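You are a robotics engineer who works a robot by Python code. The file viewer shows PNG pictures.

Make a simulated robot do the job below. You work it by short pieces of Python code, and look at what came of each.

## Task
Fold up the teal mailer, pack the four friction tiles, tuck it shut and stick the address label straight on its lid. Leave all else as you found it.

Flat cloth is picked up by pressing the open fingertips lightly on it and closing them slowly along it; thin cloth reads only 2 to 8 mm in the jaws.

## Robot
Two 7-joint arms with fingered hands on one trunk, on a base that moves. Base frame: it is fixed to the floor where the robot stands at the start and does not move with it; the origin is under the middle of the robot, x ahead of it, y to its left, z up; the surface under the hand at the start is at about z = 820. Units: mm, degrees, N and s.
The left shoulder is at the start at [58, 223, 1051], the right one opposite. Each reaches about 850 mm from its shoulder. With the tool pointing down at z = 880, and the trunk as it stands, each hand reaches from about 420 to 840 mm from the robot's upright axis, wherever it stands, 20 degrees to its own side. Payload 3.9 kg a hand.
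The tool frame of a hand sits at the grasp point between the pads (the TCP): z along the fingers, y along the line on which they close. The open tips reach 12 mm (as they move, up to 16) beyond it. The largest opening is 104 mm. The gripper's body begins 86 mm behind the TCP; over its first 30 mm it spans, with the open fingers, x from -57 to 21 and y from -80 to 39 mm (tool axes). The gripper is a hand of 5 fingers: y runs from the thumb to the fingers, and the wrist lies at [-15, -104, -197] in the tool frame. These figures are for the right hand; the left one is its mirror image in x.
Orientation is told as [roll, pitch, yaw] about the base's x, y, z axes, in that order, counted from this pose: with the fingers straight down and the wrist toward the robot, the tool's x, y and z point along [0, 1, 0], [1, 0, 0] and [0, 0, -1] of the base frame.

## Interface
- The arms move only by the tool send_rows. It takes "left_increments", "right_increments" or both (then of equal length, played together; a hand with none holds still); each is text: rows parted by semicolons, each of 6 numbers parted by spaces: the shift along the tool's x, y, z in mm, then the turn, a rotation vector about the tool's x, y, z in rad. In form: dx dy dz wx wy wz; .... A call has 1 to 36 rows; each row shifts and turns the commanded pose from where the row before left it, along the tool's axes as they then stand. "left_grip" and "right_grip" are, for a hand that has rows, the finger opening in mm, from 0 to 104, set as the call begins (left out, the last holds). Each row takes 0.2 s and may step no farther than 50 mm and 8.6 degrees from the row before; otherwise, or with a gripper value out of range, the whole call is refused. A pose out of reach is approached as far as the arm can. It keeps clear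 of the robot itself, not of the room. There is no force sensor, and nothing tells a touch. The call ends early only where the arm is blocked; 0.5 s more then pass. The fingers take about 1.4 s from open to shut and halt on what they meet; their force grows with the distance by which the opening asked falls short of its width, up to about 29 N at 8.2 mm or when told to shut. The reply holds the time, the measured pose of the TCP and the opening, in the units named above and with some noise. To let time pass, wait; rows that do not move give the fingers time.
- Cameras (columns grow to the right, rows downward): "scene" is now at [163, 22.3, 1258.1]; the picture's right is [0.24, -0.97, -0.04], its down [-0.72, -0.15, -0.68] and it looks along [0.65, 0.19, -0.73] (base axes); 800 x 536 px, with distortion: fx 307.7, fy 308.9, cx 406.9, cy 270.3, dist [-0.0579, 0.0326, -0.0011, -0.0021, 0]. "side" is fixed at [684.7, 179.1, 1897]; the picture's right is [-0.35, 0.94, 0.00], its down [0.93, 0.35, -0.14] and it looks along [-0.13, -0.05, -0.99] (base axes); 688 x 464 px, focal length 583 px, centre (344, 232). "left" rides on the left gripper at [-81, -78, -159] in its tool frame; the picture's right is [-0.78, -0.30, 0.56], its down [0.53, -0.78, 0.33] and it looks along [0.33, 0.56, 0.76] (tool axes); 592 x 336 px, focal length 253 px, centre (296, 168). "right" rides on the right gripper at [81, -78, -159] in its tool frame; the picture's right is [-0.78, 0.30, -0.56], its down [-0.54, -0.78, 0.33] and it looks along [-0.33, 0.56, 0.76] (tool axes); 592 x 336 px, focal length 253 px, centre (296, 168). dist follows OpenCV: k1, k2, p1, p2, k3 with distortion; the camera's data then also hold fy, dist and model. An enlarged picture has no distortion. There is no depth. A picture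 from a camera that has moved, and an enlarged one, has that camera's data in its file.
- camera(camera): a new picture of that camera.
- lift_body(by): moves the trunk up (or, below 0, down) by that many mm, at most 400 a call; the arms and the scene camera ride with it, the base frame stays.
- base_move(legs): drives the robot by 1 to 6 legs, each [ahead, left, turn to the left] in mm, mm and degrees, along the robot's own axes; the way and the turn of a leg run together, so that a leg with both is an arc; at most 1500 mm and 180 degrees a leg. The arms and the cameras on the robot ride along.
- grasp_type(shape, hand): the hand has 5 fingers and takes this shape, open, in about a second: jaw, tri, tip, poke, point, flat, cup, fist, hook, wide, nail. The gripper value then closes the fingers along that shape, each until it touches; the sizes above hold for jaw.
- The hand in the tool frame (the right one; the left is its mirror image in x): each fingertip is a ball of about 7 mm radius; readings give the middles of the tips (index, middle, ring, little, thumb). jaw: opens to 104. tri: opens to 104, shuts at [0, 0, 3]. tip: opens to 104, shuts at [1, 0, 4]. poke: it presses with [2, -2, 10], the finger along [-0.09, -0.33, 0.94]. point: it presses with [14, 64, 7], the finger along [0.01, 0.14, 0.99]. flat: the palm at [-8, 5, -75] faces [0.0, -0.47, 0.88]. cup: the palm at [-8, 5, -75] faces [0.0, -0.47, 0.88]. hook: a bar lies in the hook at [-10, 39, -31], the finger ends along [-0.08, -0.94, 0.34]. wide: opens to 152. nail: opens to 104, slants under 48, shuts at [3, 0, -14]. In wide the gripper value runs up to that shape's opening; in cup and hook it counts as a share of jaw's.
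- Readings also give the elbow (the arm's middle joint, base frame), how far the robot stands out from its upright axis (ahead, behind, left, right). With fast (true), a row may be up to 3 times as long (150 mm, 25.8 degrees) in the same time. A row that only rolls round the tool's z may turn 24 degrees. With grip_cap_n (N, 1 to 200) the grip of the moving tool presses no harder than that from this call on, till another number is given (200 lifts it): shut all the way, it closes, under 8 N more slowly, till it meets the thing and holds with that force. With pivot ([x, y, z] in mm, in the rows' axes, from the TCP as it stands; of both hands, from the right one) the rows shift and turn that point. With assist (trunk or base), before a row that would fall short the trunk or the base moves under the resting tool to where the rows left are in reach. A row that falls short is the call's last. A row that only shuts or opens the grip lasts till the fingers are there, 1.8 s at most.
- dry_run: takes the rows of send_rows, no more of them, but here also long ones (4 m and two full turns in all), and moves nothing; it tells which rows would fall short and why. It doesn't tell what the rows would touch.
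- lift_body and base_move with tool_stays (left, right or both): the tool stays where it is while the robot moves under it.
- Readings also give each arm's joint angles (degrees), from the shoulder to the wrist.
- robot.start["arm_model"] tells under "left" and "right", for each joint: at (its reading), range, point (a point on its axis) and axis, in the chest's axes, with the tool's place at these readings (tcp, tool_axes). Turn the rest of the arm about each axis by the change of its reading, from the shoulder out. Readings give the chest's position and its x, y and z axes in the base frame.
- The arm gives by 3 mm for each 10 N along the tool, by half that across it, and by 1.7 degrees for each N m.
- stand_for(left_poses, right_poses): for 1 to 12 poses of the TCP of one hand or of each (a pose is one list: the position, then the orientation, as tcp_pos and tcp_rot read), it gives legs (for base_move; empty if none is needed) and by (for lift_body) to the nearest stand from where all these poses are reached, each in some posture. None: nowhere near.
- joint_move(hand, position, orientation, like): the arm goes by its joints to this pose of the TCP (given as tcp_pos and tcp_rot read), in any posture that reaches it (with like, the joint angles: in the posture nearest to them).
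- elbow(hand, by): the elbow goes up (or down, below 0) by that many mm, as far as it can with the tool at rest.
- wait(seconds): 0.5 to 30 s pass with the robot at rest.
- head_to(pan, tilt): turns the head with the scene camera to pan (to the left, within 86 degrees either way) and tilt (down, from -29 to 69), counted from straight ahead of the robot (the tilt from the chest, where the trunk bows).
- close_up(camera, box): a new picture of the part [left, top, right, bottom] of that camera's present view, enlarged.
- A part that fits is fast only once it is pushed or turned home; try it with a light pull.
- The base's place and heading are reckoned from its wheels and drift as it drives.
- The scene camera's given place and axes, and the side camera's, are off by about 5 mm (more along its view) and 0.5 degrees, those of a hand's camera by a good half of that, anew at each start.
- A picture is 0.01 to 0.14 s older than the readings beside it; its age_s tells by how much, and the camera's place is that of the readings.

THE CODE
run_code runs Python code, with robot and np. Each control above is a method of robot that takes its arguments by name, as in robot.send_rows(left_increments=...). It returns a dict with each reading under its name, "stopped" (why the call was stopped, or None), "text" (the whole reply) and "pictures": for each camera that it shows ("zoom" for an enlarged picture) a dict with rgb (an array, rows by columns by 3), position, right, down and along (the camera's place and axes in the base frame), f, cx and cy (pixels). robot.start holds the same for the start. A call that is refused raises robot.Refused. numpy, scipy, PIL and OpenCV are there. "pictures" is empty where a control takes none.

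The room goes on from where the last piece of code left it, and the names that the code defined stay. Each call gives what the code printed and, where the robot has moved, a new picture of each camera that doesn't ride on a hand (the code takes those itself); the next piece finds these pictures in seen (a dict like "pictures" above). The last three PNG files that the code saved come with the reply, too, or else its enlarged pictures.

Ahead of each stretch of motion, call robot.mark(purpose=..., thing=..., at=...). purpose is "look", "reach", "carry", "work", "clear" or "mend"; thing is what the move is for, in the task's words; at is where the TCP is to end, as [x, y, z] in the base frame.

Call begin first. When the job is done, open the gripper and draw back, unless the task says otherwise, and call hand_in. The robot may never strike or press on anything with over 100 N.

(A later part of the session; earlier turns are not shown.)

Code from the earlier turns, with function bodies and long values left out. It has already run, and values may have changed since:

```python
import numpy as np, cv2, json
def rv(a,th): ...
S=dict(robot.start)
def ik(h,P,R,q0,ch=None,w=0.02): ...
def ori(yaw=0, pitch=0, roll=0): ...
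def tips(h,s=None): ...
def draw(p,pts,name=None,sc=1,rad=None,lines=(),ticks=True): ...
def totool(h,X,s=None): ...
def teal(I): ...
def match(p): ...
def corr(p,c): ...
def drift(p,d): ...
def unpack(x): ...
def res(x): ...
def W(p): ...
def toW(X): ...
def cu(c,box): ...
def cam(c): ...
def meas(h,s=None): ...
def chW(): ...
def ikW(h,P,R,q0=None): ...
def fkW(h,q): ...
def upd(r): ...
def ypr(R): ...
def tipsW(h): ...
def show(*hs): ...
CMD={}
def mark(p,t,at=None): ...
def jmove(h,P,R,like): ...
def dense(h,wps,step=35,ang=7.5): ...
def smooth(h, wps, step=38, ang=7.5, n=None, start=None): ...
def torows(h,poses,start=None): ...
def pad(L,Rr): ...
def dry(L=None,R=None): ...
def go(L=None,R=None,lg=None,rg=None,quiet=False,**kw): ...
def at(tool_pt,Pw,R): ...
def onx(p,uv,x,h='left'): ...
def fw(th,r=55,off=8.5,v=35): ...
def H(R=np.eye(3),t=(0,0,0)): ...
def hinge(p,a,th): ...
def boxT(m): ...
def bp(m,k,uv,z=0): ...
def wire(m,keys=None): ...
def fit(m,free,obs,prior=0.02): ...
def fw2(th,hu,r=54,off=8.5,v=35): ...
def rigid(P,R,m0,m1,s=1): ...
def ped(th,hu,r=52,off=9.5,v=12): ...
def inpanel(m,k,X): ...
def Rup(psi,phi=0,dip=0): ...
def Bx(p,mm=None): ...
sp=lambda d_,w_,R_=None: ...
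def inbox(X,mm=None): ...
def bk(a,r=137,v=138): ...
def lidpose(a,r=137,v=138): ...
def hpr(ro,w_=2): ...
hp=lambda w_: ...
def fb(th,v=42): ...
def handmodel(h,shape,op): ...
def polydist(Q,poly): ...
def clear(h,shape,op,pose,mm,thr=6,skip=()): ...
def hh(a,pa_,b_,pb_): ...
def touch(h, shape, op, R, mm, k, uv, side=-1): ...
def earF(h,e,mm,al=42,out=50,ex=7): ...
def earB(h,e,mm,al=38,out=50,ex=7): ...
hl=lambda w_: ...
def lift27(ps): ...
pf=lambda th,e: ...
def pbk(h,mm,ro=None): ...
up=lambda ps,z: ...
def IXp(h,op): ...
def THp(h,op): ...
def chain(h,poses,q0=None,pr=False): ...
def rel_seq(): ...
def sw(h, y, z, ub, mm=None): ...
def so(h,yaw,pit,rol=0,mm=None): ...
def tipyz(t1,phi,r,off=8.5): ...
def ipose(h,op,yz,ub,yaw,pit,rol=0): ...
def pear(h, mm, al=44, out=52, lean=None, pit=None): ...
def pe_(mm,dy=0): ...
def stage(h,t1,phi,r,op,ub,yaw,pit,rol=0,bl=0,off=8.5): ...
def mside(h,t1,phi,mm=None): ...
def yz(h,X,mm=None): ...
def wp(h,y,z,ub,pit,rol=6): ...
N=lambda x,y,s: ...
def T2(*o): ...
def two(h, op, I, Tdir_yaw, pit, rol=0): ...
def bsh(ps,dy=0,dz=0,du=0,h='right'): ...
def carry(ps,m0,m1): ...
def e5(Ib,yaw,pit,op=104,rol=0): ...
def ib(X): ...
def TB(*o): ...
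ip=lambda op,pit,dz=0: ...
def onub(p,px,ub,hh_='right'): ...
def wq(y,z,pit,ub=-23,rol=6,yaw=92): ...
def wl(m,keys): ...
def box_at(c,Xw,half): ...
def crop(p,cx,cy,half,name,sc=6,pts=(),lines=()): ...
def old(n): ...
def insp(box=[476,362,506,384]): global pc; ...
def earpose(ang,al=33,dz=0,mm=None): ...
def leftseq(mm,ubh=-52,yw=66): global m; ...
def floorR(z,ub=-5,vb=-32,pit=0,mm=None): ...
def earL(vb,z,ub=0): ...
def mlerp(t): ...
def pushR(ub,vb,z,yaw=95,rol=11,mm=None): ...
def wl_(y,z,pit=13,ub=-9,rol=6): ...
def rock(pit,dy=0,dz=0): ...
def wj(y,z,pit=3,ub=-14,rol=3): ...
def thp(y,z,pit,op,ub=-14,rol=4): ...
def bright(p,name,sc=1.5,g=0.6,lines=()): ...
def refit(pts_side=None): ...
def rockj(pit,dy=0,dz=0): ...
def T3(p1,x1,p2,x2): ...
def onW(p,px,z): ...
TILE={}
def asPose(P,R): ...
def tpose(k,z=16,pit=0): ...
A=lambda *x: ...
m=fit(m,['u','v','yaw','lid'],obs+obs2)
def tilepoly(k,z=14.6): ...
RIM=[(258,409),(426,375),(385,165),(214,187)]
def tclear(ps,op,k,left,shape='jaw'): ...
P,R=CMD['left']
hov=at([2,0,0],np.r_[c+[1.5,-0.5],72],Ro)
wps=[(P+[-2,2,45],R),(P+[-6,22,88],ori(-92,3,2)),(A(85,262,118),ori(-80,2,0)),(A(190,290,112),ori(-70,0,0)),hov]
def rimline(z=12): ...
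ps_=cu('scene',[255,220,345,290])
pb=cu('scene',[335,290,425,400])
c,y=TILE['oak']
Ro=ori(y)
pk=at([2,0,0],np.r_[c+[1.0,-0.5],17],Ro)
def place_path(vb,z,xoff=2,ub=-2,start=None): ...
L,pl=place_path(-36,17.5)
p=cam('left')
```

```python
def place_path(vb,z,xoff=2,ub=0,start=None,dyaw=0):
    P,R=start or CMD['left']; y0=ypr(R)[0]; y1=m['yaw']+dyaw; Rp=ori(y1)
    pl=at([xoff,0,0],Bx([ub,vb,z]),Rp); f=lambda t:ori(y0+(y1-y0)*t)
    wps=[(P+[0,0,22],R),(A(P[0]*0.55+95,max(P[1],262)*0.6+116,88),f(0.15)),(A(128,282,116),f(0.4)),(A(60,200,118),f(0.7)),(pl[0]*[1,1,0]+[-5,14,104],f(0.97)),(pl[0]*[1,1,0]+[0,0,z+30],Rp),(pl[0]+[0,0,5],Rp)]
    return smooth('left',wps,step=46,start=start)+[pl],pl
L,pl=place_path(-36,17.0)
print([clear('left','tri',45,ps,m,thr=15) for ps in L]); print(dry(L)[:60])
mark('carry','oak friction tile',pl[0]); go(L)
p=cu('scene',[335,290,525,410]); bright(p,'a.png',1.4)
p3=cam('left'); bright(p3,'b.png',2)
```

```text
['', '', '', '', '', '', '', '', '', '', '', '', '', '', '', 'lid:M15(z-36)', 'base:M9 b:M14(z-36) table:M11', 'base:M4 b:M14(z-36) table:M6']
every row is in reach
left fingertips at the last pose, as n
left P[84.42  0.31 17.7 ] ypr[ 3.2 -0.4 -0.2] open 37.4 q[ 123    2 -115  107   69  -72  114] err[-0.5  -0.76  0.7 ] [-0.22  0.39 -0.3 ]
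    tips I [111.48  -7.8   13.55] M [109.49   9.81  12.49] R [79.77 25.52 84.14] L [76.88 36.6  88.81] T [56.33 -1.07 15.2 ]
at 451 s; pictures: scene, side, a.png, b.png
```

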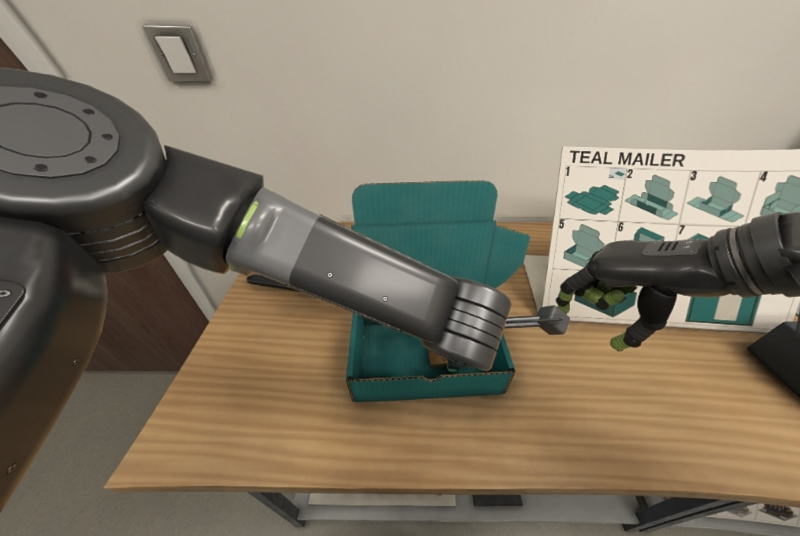

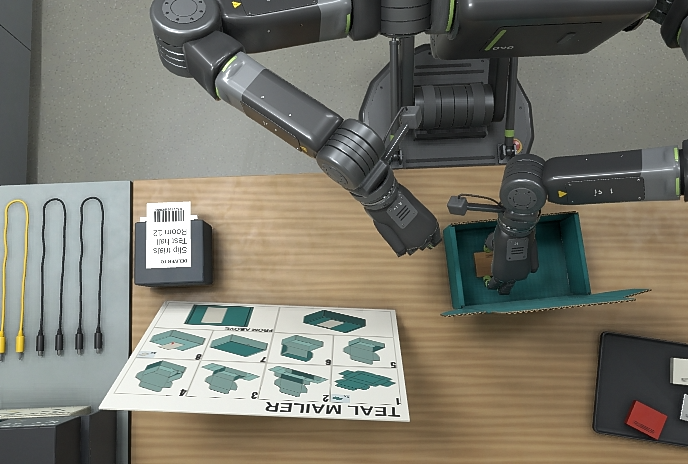

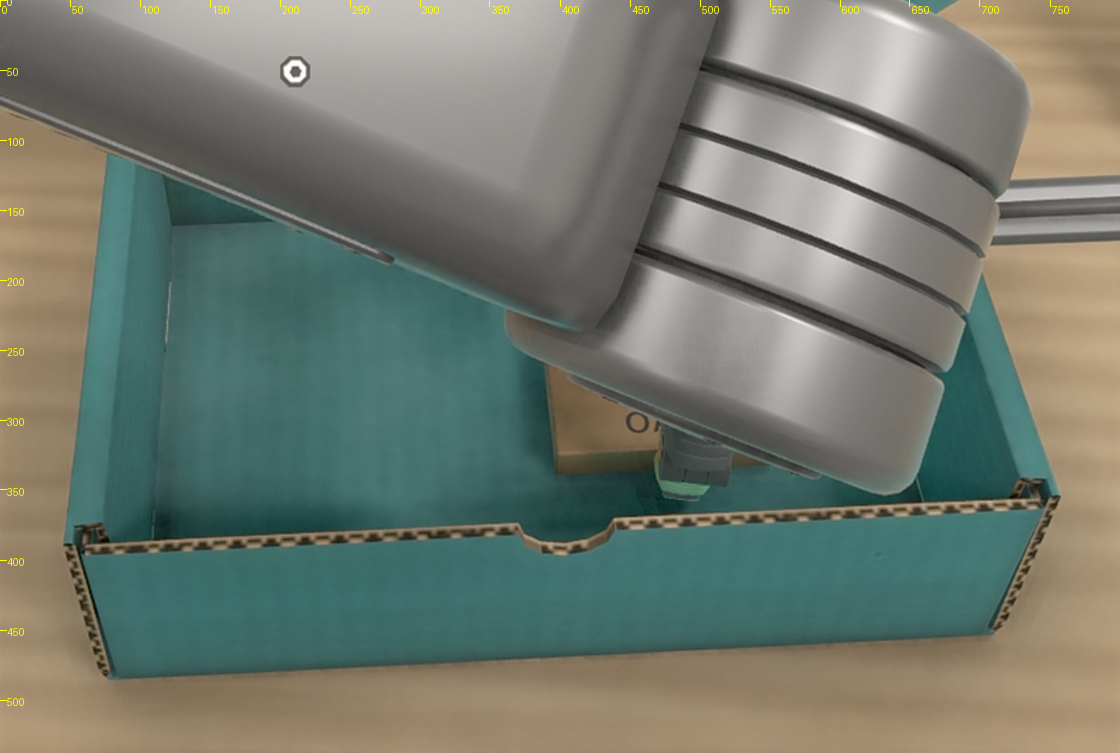

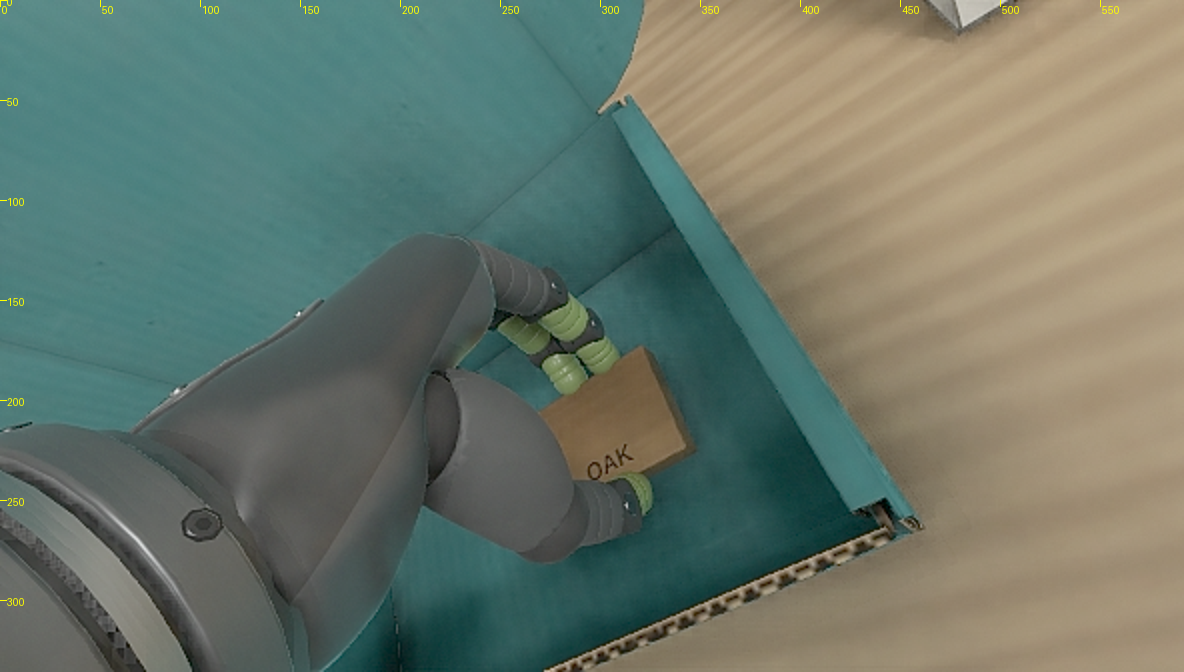

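```python
p4=cu('side',[610,385,688,445]); bright(p4,'a.png',1.8,lines=[W(tilepoly(k)) for k in ['rubber','alu']])
p5=cu('left',[0,0,592,336]) if False else None
print(p4['rgb'].shape)
```

```text
(464, 688, 3)
at 451 s; pictures: a.png
```

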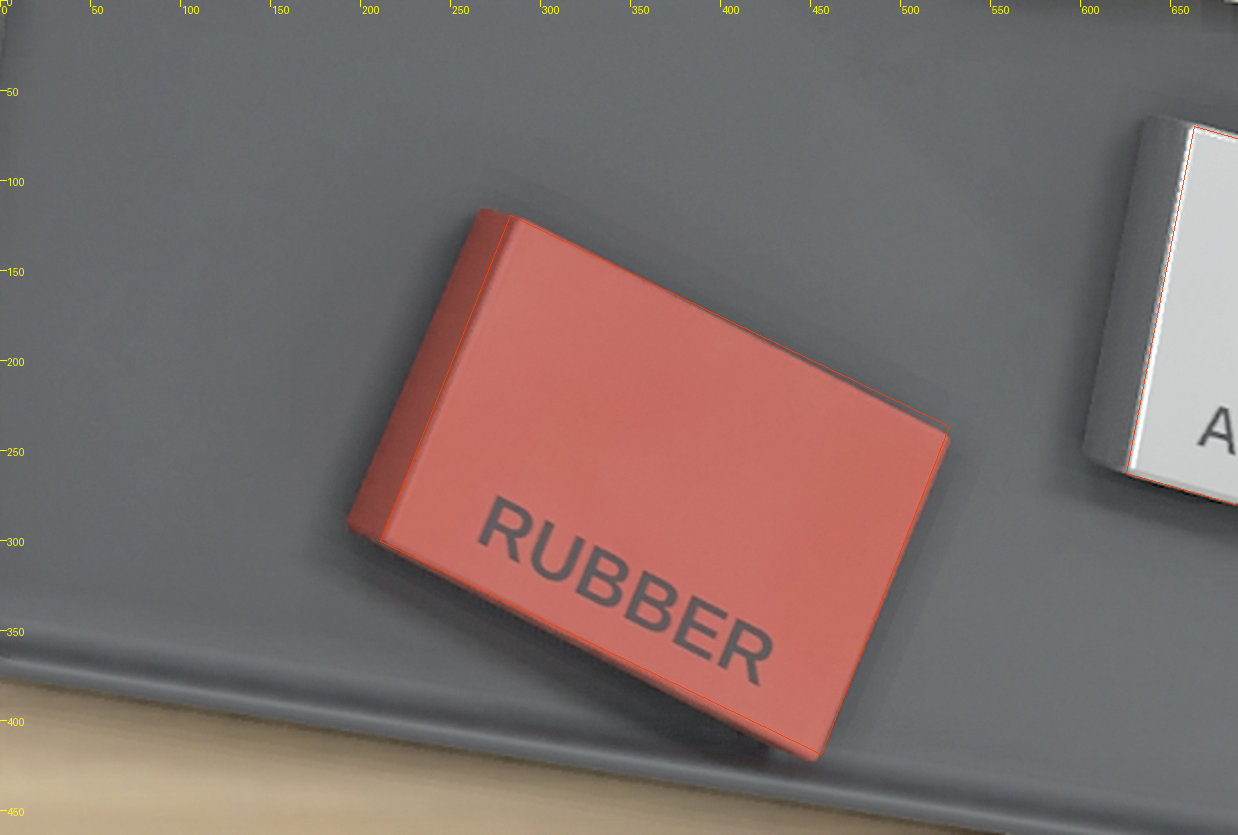

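```python
cs=np.array([onW(p4,A(*q)/1.8,14.6)[:2] for q in [(514,215),(950,436),(818,761),(381,543)]])
c=cs.mean(0); d=(cs[2]+cs[3]-cs[0]-cs[1])/2; e=(cs[1]+cs[2]-cs[0]-cs[3])/2
y=(np.degrees(np.arctan2(d[1],d[0]))+np.degrees(np.arctan2(e[1],e[0]))-90)/2; print(c,y,np.linalg.norm(d),np.linalg.norm(e))
TILE['rubber']=(c,y)
def back_path(hov):
    P,R=CMD['left']; y0=ypr(R)[0]; y1=ypr(hov[1])[0]; f=lambda t:ori(y0+(y1-y0)*t)
    wps=[(P+[0,0,30],R),(P*[1,1,0]+[-6,16,100],f(0.03)),(A(56,200,114),f(0.3)),(A(128,290,112),f(0.6)),(A(hov[0][0]*0.55+100,max(hov[0][1],262)*0.6+120,88),f(0.9)),(hov[0]+[-4,2,24],hov[1]),hov]
    return smooth('left',wps,step=46)
Rr=ori(y); hov=at([12,7.75,0],np.r_[c+[1,-0.5],33],Rr)
L=back_path(hov)
print([clear('left','tri',58,ps,m,thr=13) for ps in L]); print(dry(L)[:200])
```

```text
[369.31 257.45] -28.79648445168759 44.64300435679567 59.94971293421204
['lid:M12(z-37)', '', '', '', '', '', '', '', '', '', '', '', '', '', '', '', '']
every row is in reach
left fingertips at the last pose, as now bent (base frame): [[684.0, 730.0, 850.0], [686.0, 747.0, 850.0], [658.0, 767.0, 920.0], [657.0, 779.0, 925.0], [631.0, 745.0, 851.0]]
at 451 s; pictures: scene, side
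```

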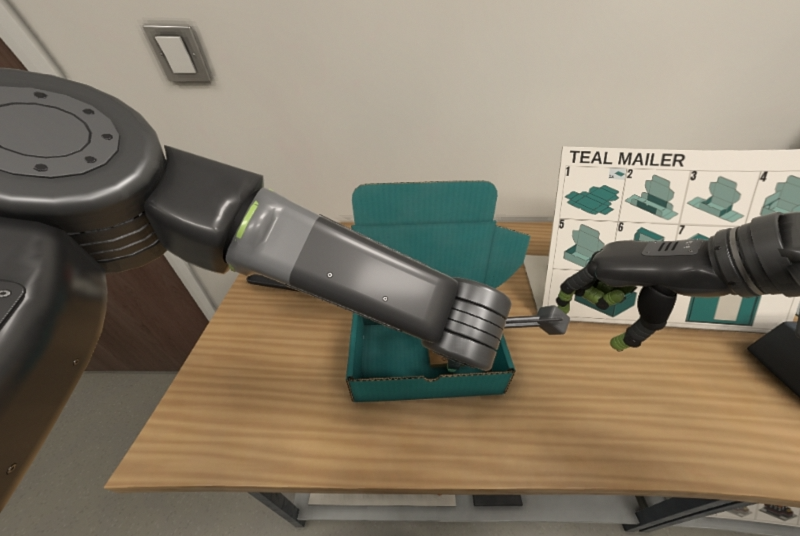

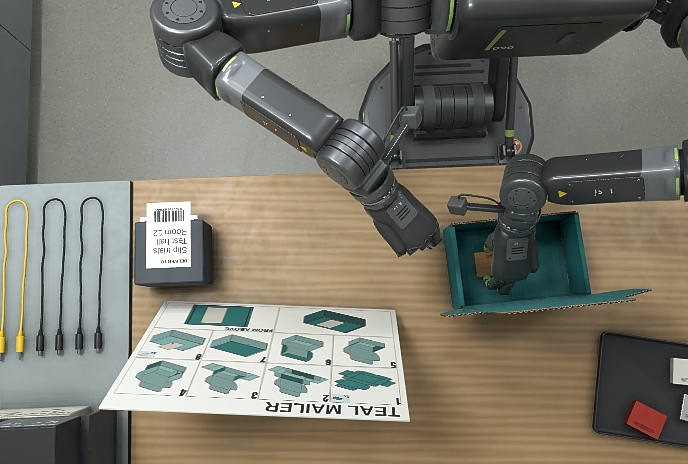

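```python
mark('clear','oak friction tile',CMD['left'][0]); go([CMD['left']],lg=60,quiet=True); print(S['left_opening'])
assert S['left_opening']>46
mark('reach','rubber friction tile',hov[0]); go(L)
p4=cu('side',[610,375,688,450]); I=draw(p4,W(tipsW('left')[[0,1,4]]),'a.png',sc=1.7,rad=7,lines=[W(tilepoly('rubber'))])
p3=cam('left'); bright(p3,'b.png',2.2,lines=[W(tilepoly(k)) for k in ['rubber','alu','nylon']])
```

```text
60.8
left P[356.7  249.36  34.7 ] ypr[-28.5  -0.1  -0.1] open 61.0 q[ 105   24 -104   46  108  -49  -11] err[-1.03 -0.81  1.7 ] [-0.04  0.14  0.3 ]
    tips I [384.65 223.93  30.55] M [392.97 238.42  30.02] R [362.81 274.03  89.17] L [367.36 285.11  96.55] T [323.1  266.91  31.77]
at 457 s; pictures: scene, side, a.png, b.png
```

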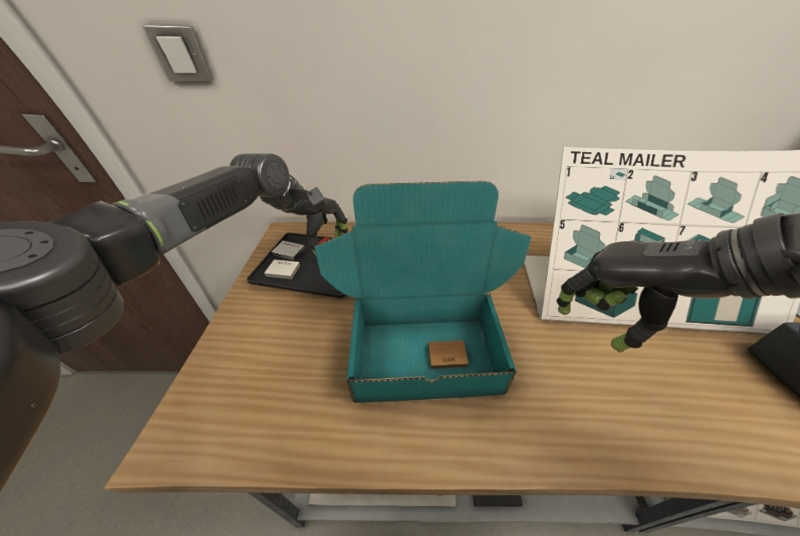

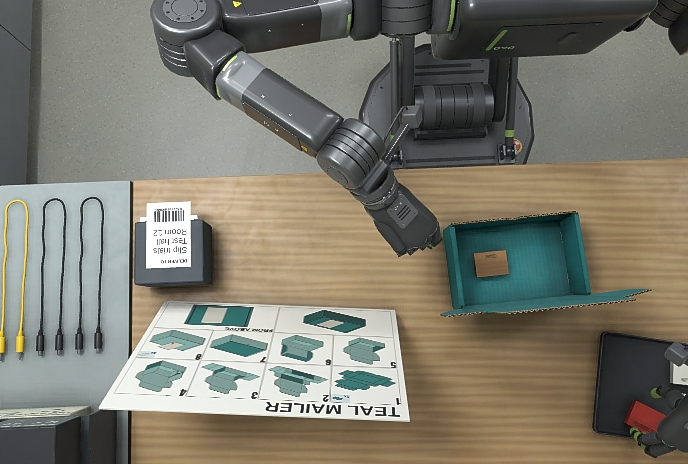

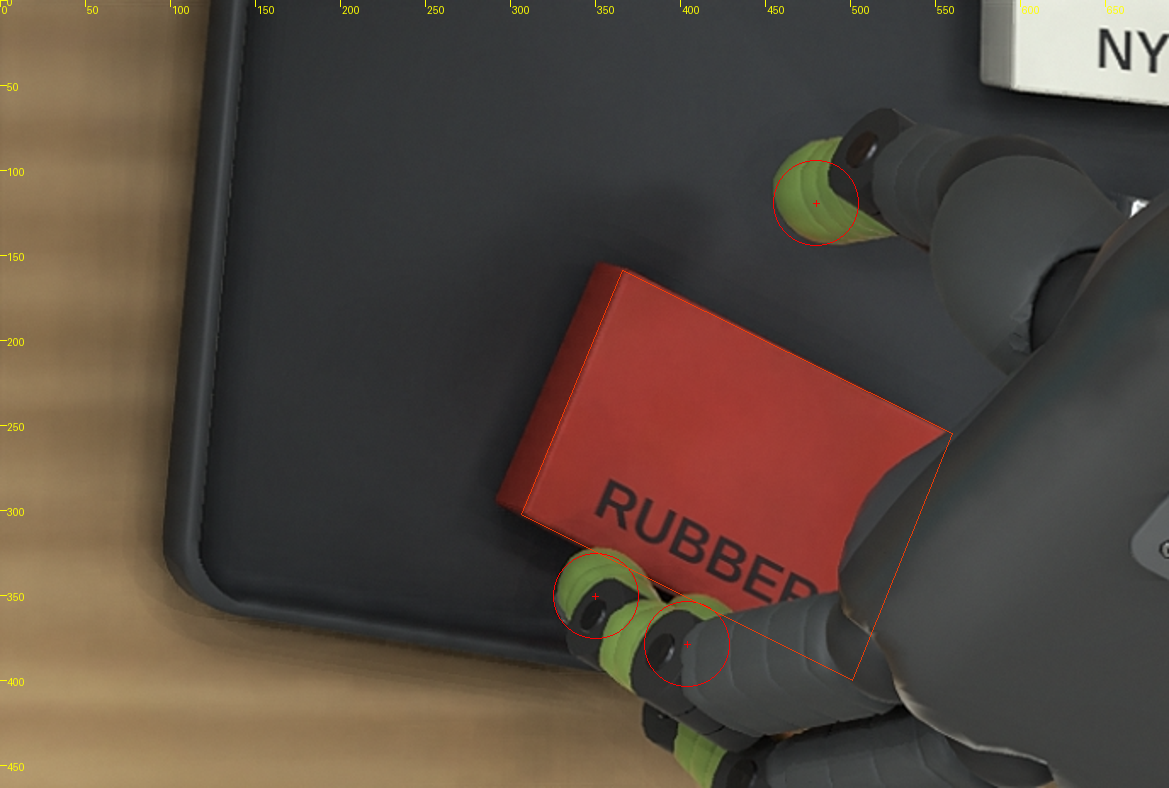

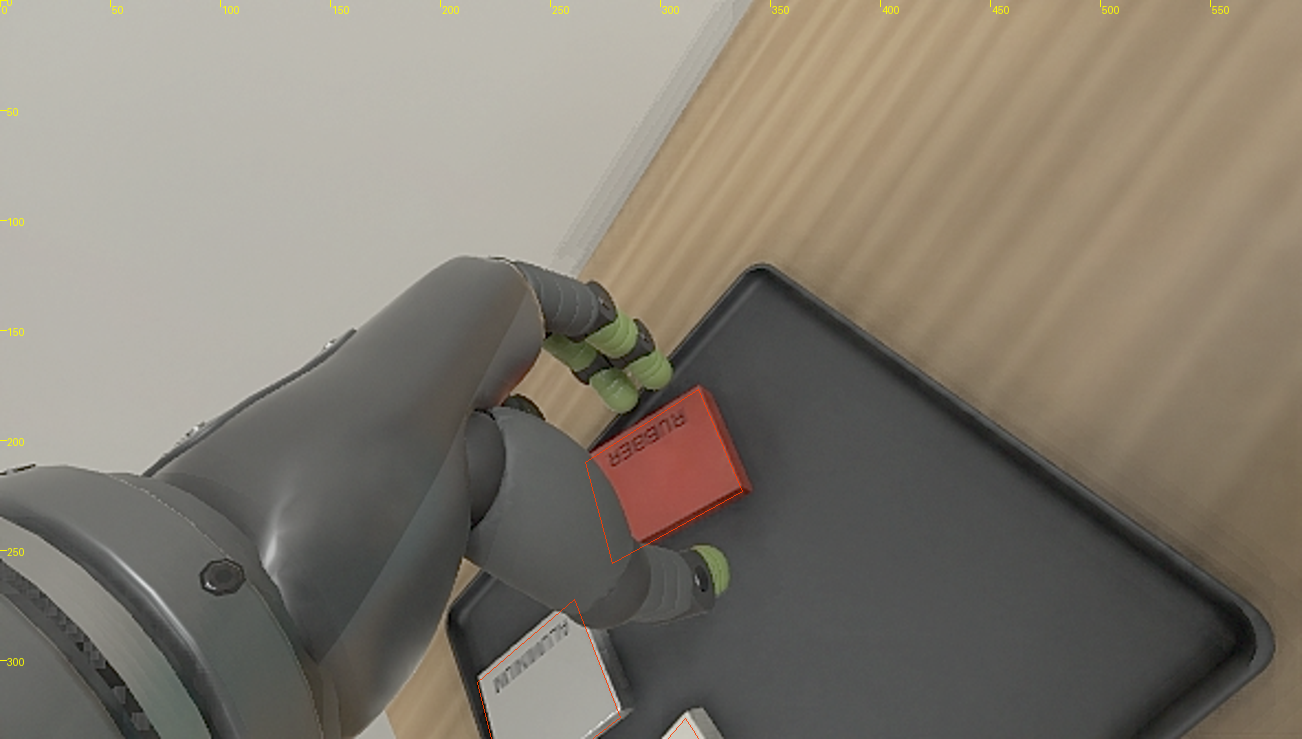

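```python
P,R=CMD['left']; n=R[:,1]
L=[(P+n*-1+[0,0,-7.5],R),(P+n*-4.5+[0,0,-12],R),(P+n*-6.5+[0,0,-17],R)]
mark('reach','rubber friction tile',L[-1][0]); go(L)
go([L[-1]],lg=0,grip_cap_n=15)
p4=cu('side',[610,375,688,450]); I=draw(p4,W(tipsW('left')[[0,1,4]]),'a.png',sc=1.5,rad=7,lines=[W(tilepoly('rubber'))])
p3=cam('left'); bright(p3,'b.png',2.2,lines=[W(tilepoly(k)) for k in ['rubber','alu','nylon']])
```

```text
left P[352.98 251.35  22.2 ] ypr[-28.4   0.6  -0.2] open 61.8 q[ 106   26 -107   49  110  -45  -10] err[ 0.95 -1.95  6.2 ] [-0.46 -0.43  0.4 ]
    tips I [382.72 226.17  18.93] M [390.59 241.35  18.26] R [358.51 276.43  76.54] L [362.97 287.58  83.89] T [319.38 268.83  18.81]
left P[352.71 251.47  19.7 ] ypr[-28.5   0.5  -0.2] open 44.0 q[ 106   26 -107   49  110  -45  -10] err[ 0.67 -1.83  3.7 ] [-0.42 -0.34  0.3 ]
    tips I [382.13 224.9   16.37] M [391.29 240.52  17.01] R [357.87 277.34  77.75] L [362.78 288.36  82.9 ] T [338.88 258.85  16.56]
at 461 s; pictures: scene, side, a.png, b.png
```

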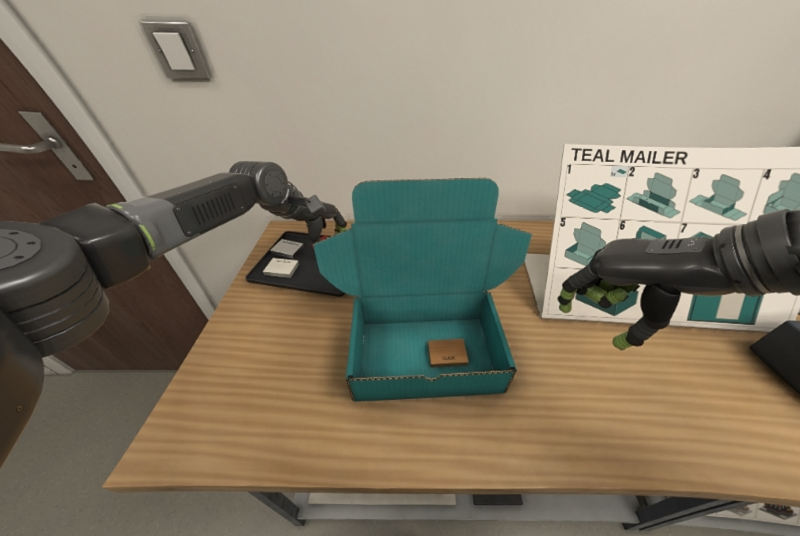

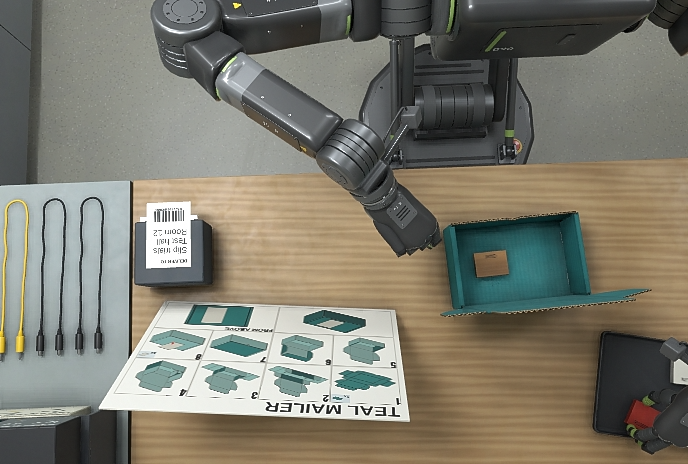

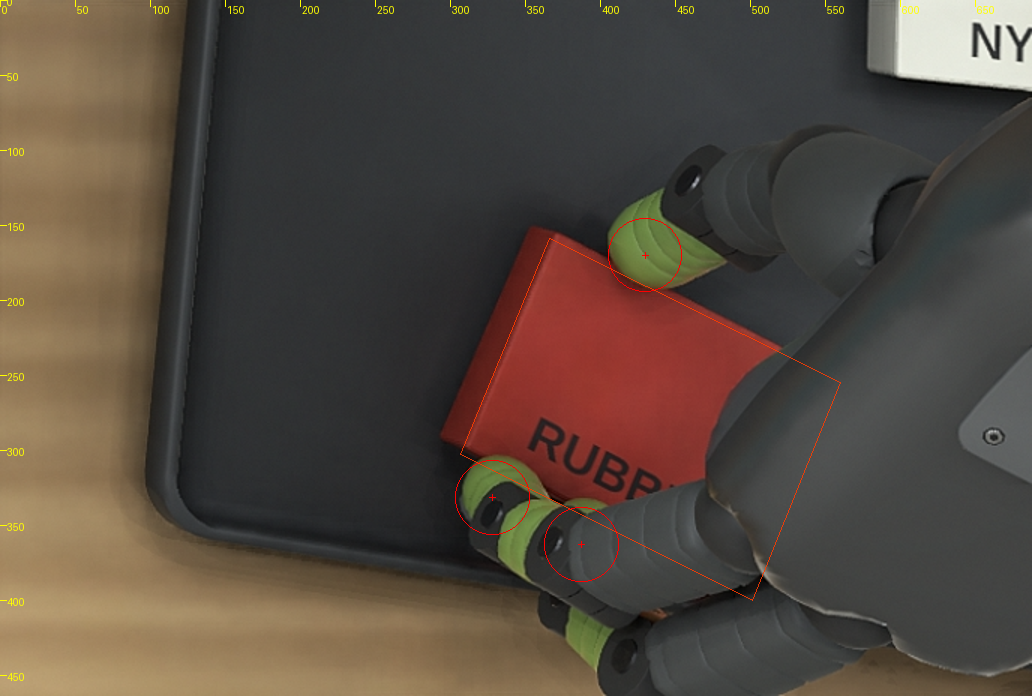

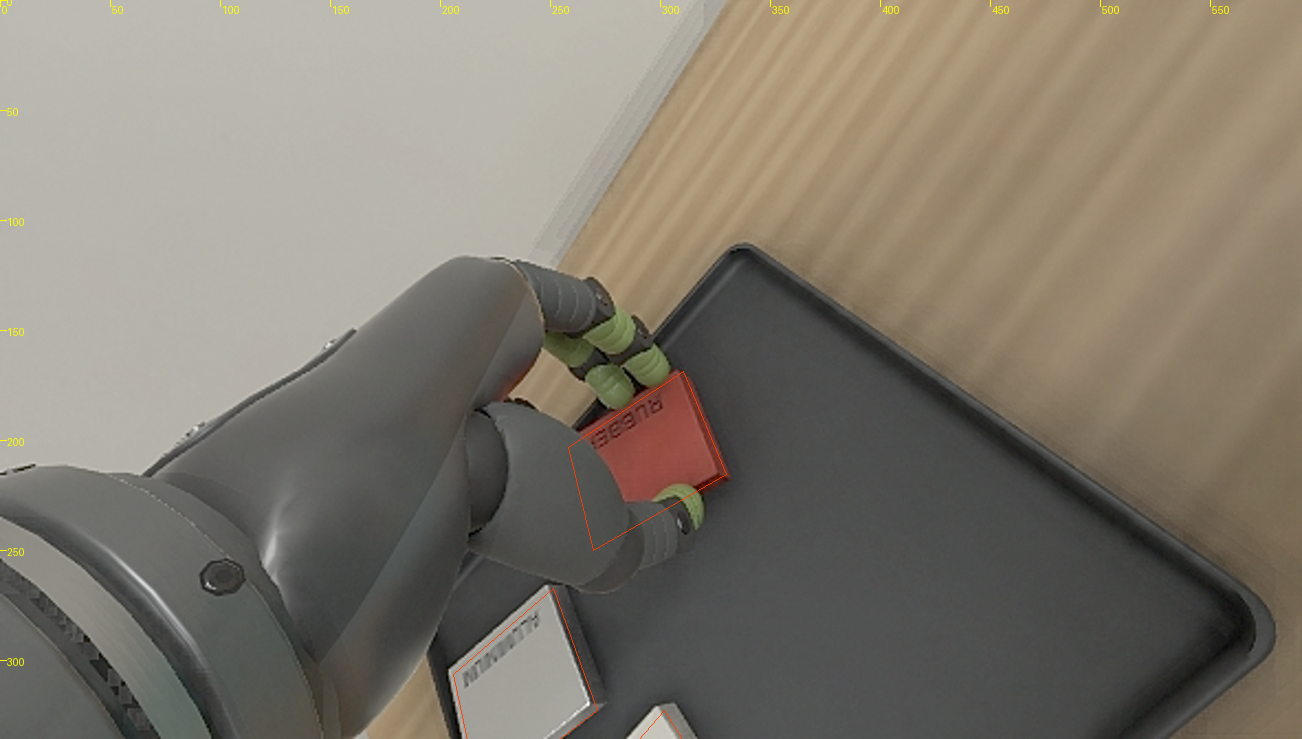

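```python
P,R=CMD['left']; n=R[:,1]
L=[(P+[0,0,8],R),(P+n*-4+[0,0,26],R)]
mark('carry','rubber friction tile',Bx([0,36,20])); go(L)
p3=cam('left'); bright(p3,'b.png',2.2)
p4=cu('side',[610,375,688,450]); I=draw(p4,W(tipsW('left')[[0,1,4]]),'a.png',sc=1.5,rad=7)
```

```text
left P[347.33 254.92  42.6 ] ypr[-28.5  -0.1  -0.1] open 36.7 q[ 108   27 -107   51  109  -48   -8] err[-1.21 -0.3   0.6 ] [-0.04  0.14  0.3 ]
    tips I [371.53 232.67  38.26] M [381.62 246.42  37.82] R [353.24 280.28 101.87] L [357.73 290.82 106.65] T [337.59 259.64  40.42]
at 462 s; pictures: scene, side, b.png, a.png
```

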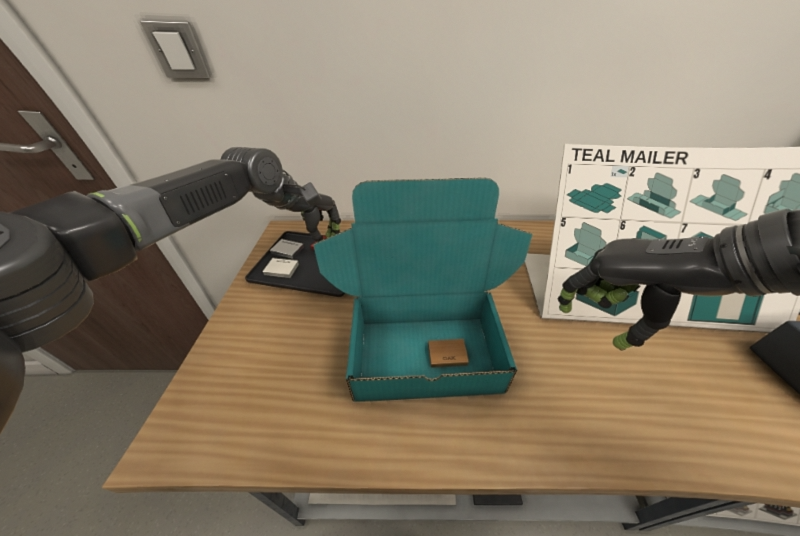

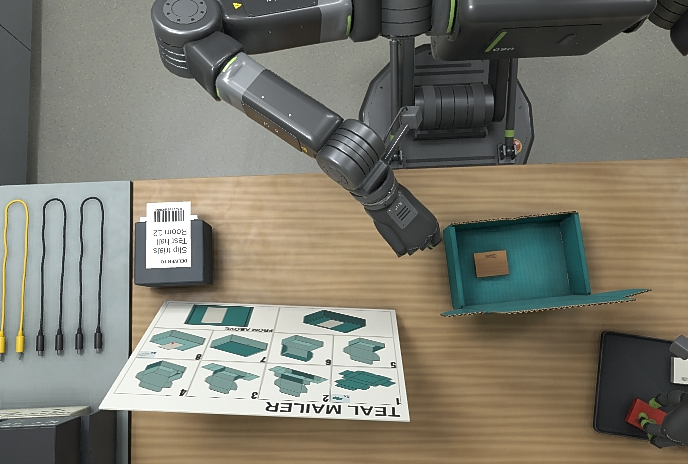

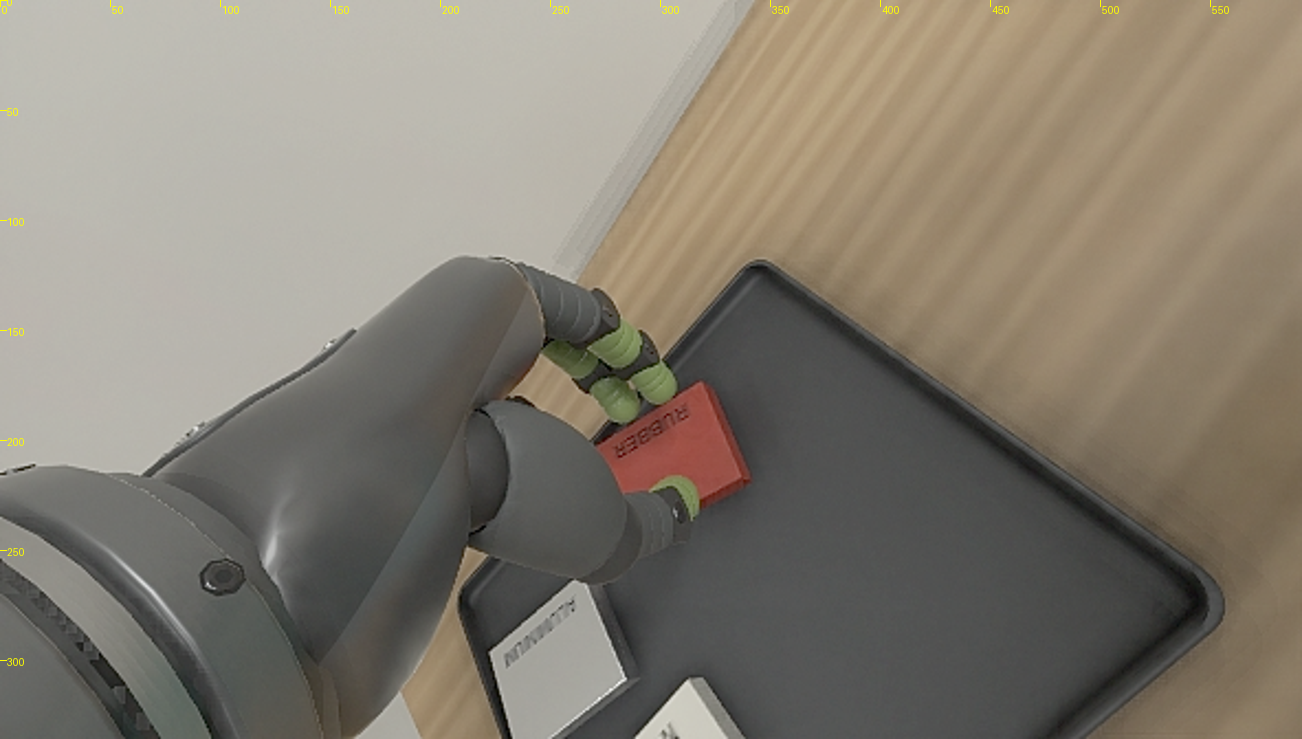

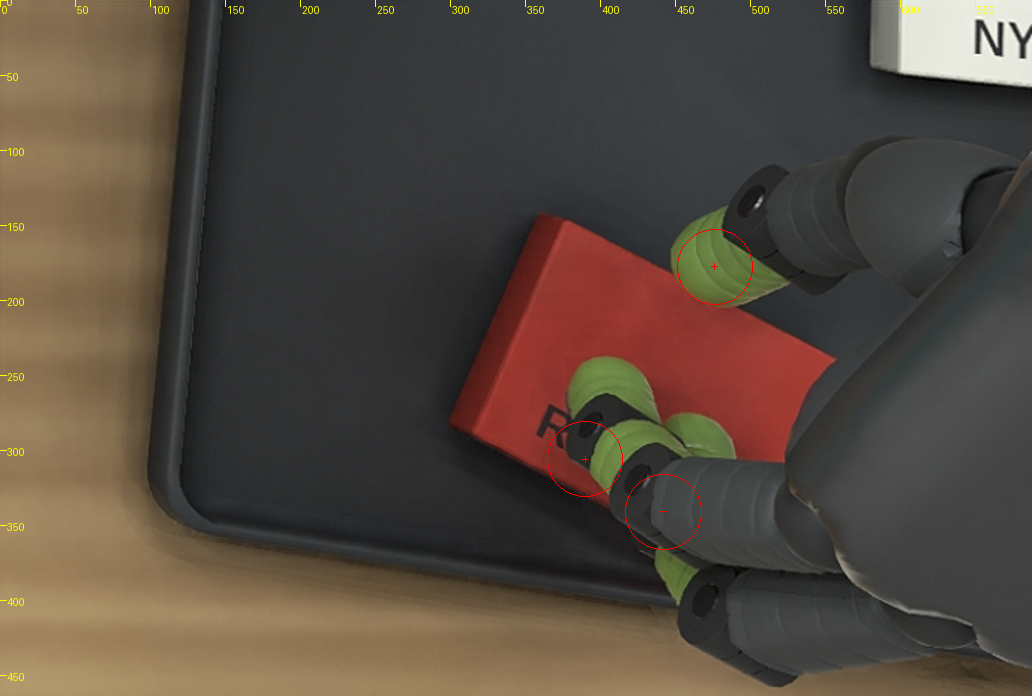

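```python
p4=cu('side',[615,385,675,440]); bright(p4,'a.png',1.7,g=0.45); show('left')
r=robot.camera(camera='left'); print(S['left_opening'])
```

```text
left P[347.33 254.92  42.6 ] ypr[-28.5  -0.1  -0.1] open 36.7 q[ 108   27 -107   51  109  -48   -8] err[-1.21 -0.3   0.6 ] [-0.04  0.14  0.3 ]
    tips I [371.53 232.67  38.26] M [381.62 246.42  37.82] R [353.24 280.28 101.87] L [357.73 290.82 106.65] T [337.59 259.64  40.42]
36.7
at 463 s; pictures: a.png
```

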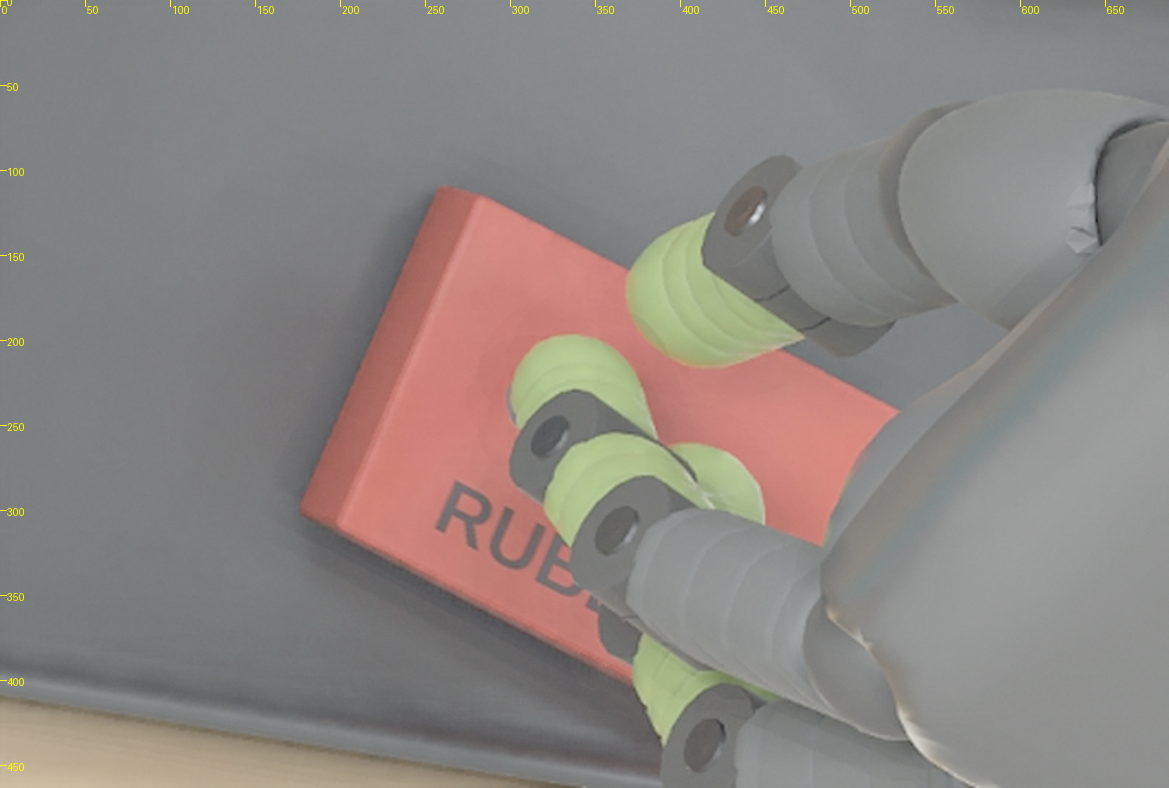

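```python
a=onW(p4,A(480,195)/1.7,14.6)[:2]; b_=onW(p4,A(335,527)/1.7,14.6)[:2]; c_=onW(p4,A(897,410)/1.7,14.6)[:2]; d_=onW(p4,A(632,680)/1.7,14.6)[:2]
ex=(c_-a)/np.linalg.norm(c_-a); y=np.degrees(np.arctan2(ex[1],ex[0]))-90; print(y,np.degrees(np.arctan2(*(b_-a)[::-1])),np.degrees(np.arctan2(*(d_-b_)[::-1]))-90,np.linalg.norm(b_-a))
n=A(np.cos(np.radians(y)),np.sin(np.radians(y))); c=(a+b_)/2+30*ex; TILE['rubber']=(c,y); print(c)
r0=onW(p4,A(0,683)/1.7,12)[:2]; r1=onW(p4,A(600,778)/1.7,12)[:2]
for s in (5,8,12,22,25,29):
    q=b_+ex*s; t=np.linalg.solve(np.c_[n,r0-r1],r0-q); print(s,'gap to rim crest',t[0].round(1))
```

```text
-29.72135501911582 -29.820343656781855 -29.548271188930023 44.75518305608404
[366.24 260.25]
5 gap to rim crest 24.8
8 gap to rim crest 23.8
12 gap to rim crest 22.4
22 gap to rim crest 19.0
25 gap to rim crest 18.0
29 gap to rim crest 16.7
at 463 s; pictures: none, as the robot has not moved
```

```python
R=ori(y-0.3); off=A(-1.1,-0.5,1.0)
tg=at([17.5,2,0],np.r_[c,17],R); pk=(tg[0]-off,R)
hv=up(pk,19)
mark('mend','rubber friction tile',tg[0]); go([((CMD['left'][0]+hv[0])/2+[0,0,3],R),hv,hv],lg=54)
def tframe(k):
    c,y=TILE[k]; Q=(tipsW('left')[[0,1,4]]-np.r_[c,0])@rv([0,0,1],y); print('n,s,z (I,M,T)',[(round(abs(q[0])-22.25,1),round(q[1]+30,1),round(q[2],1)) for q in Q])
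tframe('rubber')
p4=cu('side',[610,375,688,450]); I=draw(p4,W(tipsW('left')[[0,1,4]]),'a.png',sc=1.5,rad=7,lines=[W(tilepoly('rubber'))])
```

```text
left P[355.18 246.52  35.6 ] ypr[-29.6  -0.1   0. ] open 53.2 q[ 106   24 -105   46  110  -49  -12] err[-1.67 -0.07  0.6 ] [0.05 0.09 0.42]
    tips I [380.16 221.87  31.44] M [389.31 237.37  30.84] R [361.82 271.16  90.51] L [364.92 282.28  96.82] T [324.04 263.99  32.56]
n,s,z (I,M,T) [(np.float64(8.9), np.float64(3.6), np.float64(31.4)), (np.float64(9.1), np.float64(21.6), np.float64(30.8)), (np.float64(16.2), np.float64(12.3), np.float64(32.6))]
at 464 s; pictures: scene, side, a.png
```

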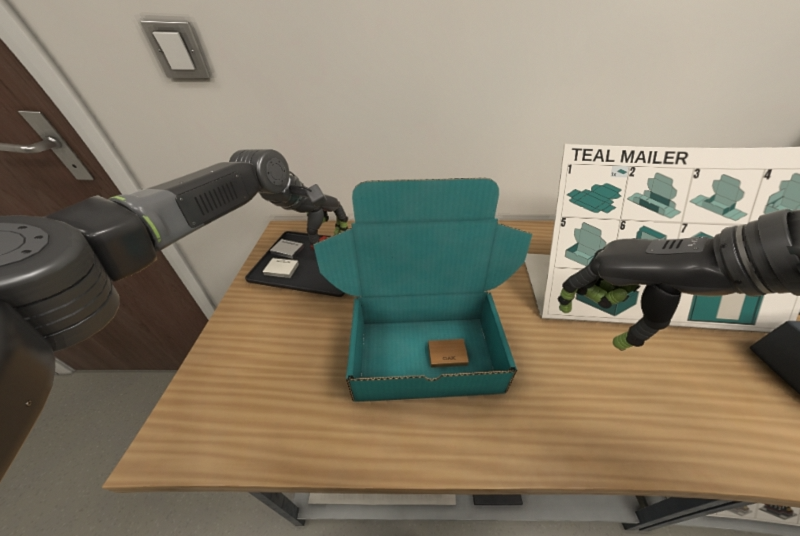

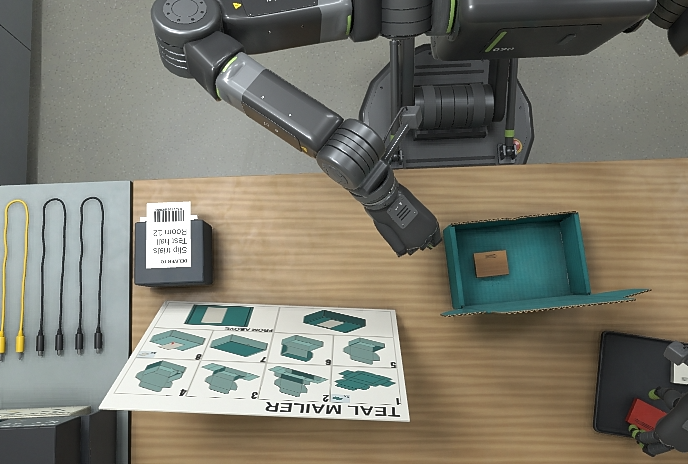

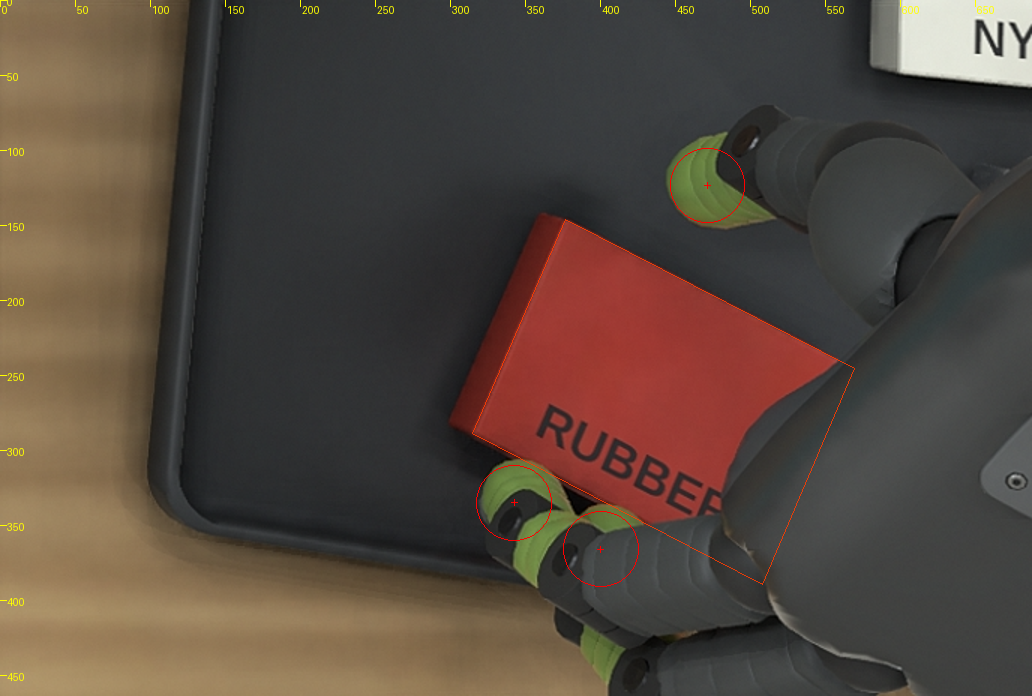

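```python
pk=(pk[0]+R[:,0]*1.5,R)
go([up(pk,7),pk]); tframe('rubber')
if meas('left')[0][2]<18.3:
    go([pk],lg=0,grip_cap_n=12); tframe('rubber')
p3=cam('left'); bright(p3,'b.png',2.2)
```

```text
left P[356.47 246.74  16.8 ] ypr[-29.6  -0.1   0. ] open 53.2 q[ 104   24 -104   46  109  -47  -12] err[-1.13 -1.15  0.8 ] [0.05 0.09 0.42]
    tips I [381.44 222.09  12.64] M [390.6  237.59  12.04] R [363.1  271.38  71.71] L [366.21 282.5   78.02] T [325.33 264.2   13.76]
n,s,z (I,M,T) [(np.float64(9.9), np.float64(4.4), np.float64(12.6)), (np.float64(10.1), np.float64(22.4), np.float64(12.0)), (np.float64(15.2), np.float64(13.2), np.float64(13.8))]
left P[356.46 246.97  16.8 ] ypr[-29.6  -0.1   0. ] open 39.1 q[ 104   24 -105   46  109  -47  -12] err[-1.15 -0.93  0.8 ] [0.05 0.09 0.42]
    tips I [376.41 226.43  12.75] M [384.74 241.71  12.25] R [362.3  271.82  76.91] L [366.72 281.61  82.51] T [332.7  261.04  13.95]
n,s,z (I,M,T) [(np.float64(3.3), np.float64(5.7), np.float64(12.8)), (np.float64(3.0), np.float64(23.1), np.float64(12.3)), (np.float64(7.3), np.float64(14.1), np.float64(13.9))]
at 466 s; pictures: scene, side, b.png
```

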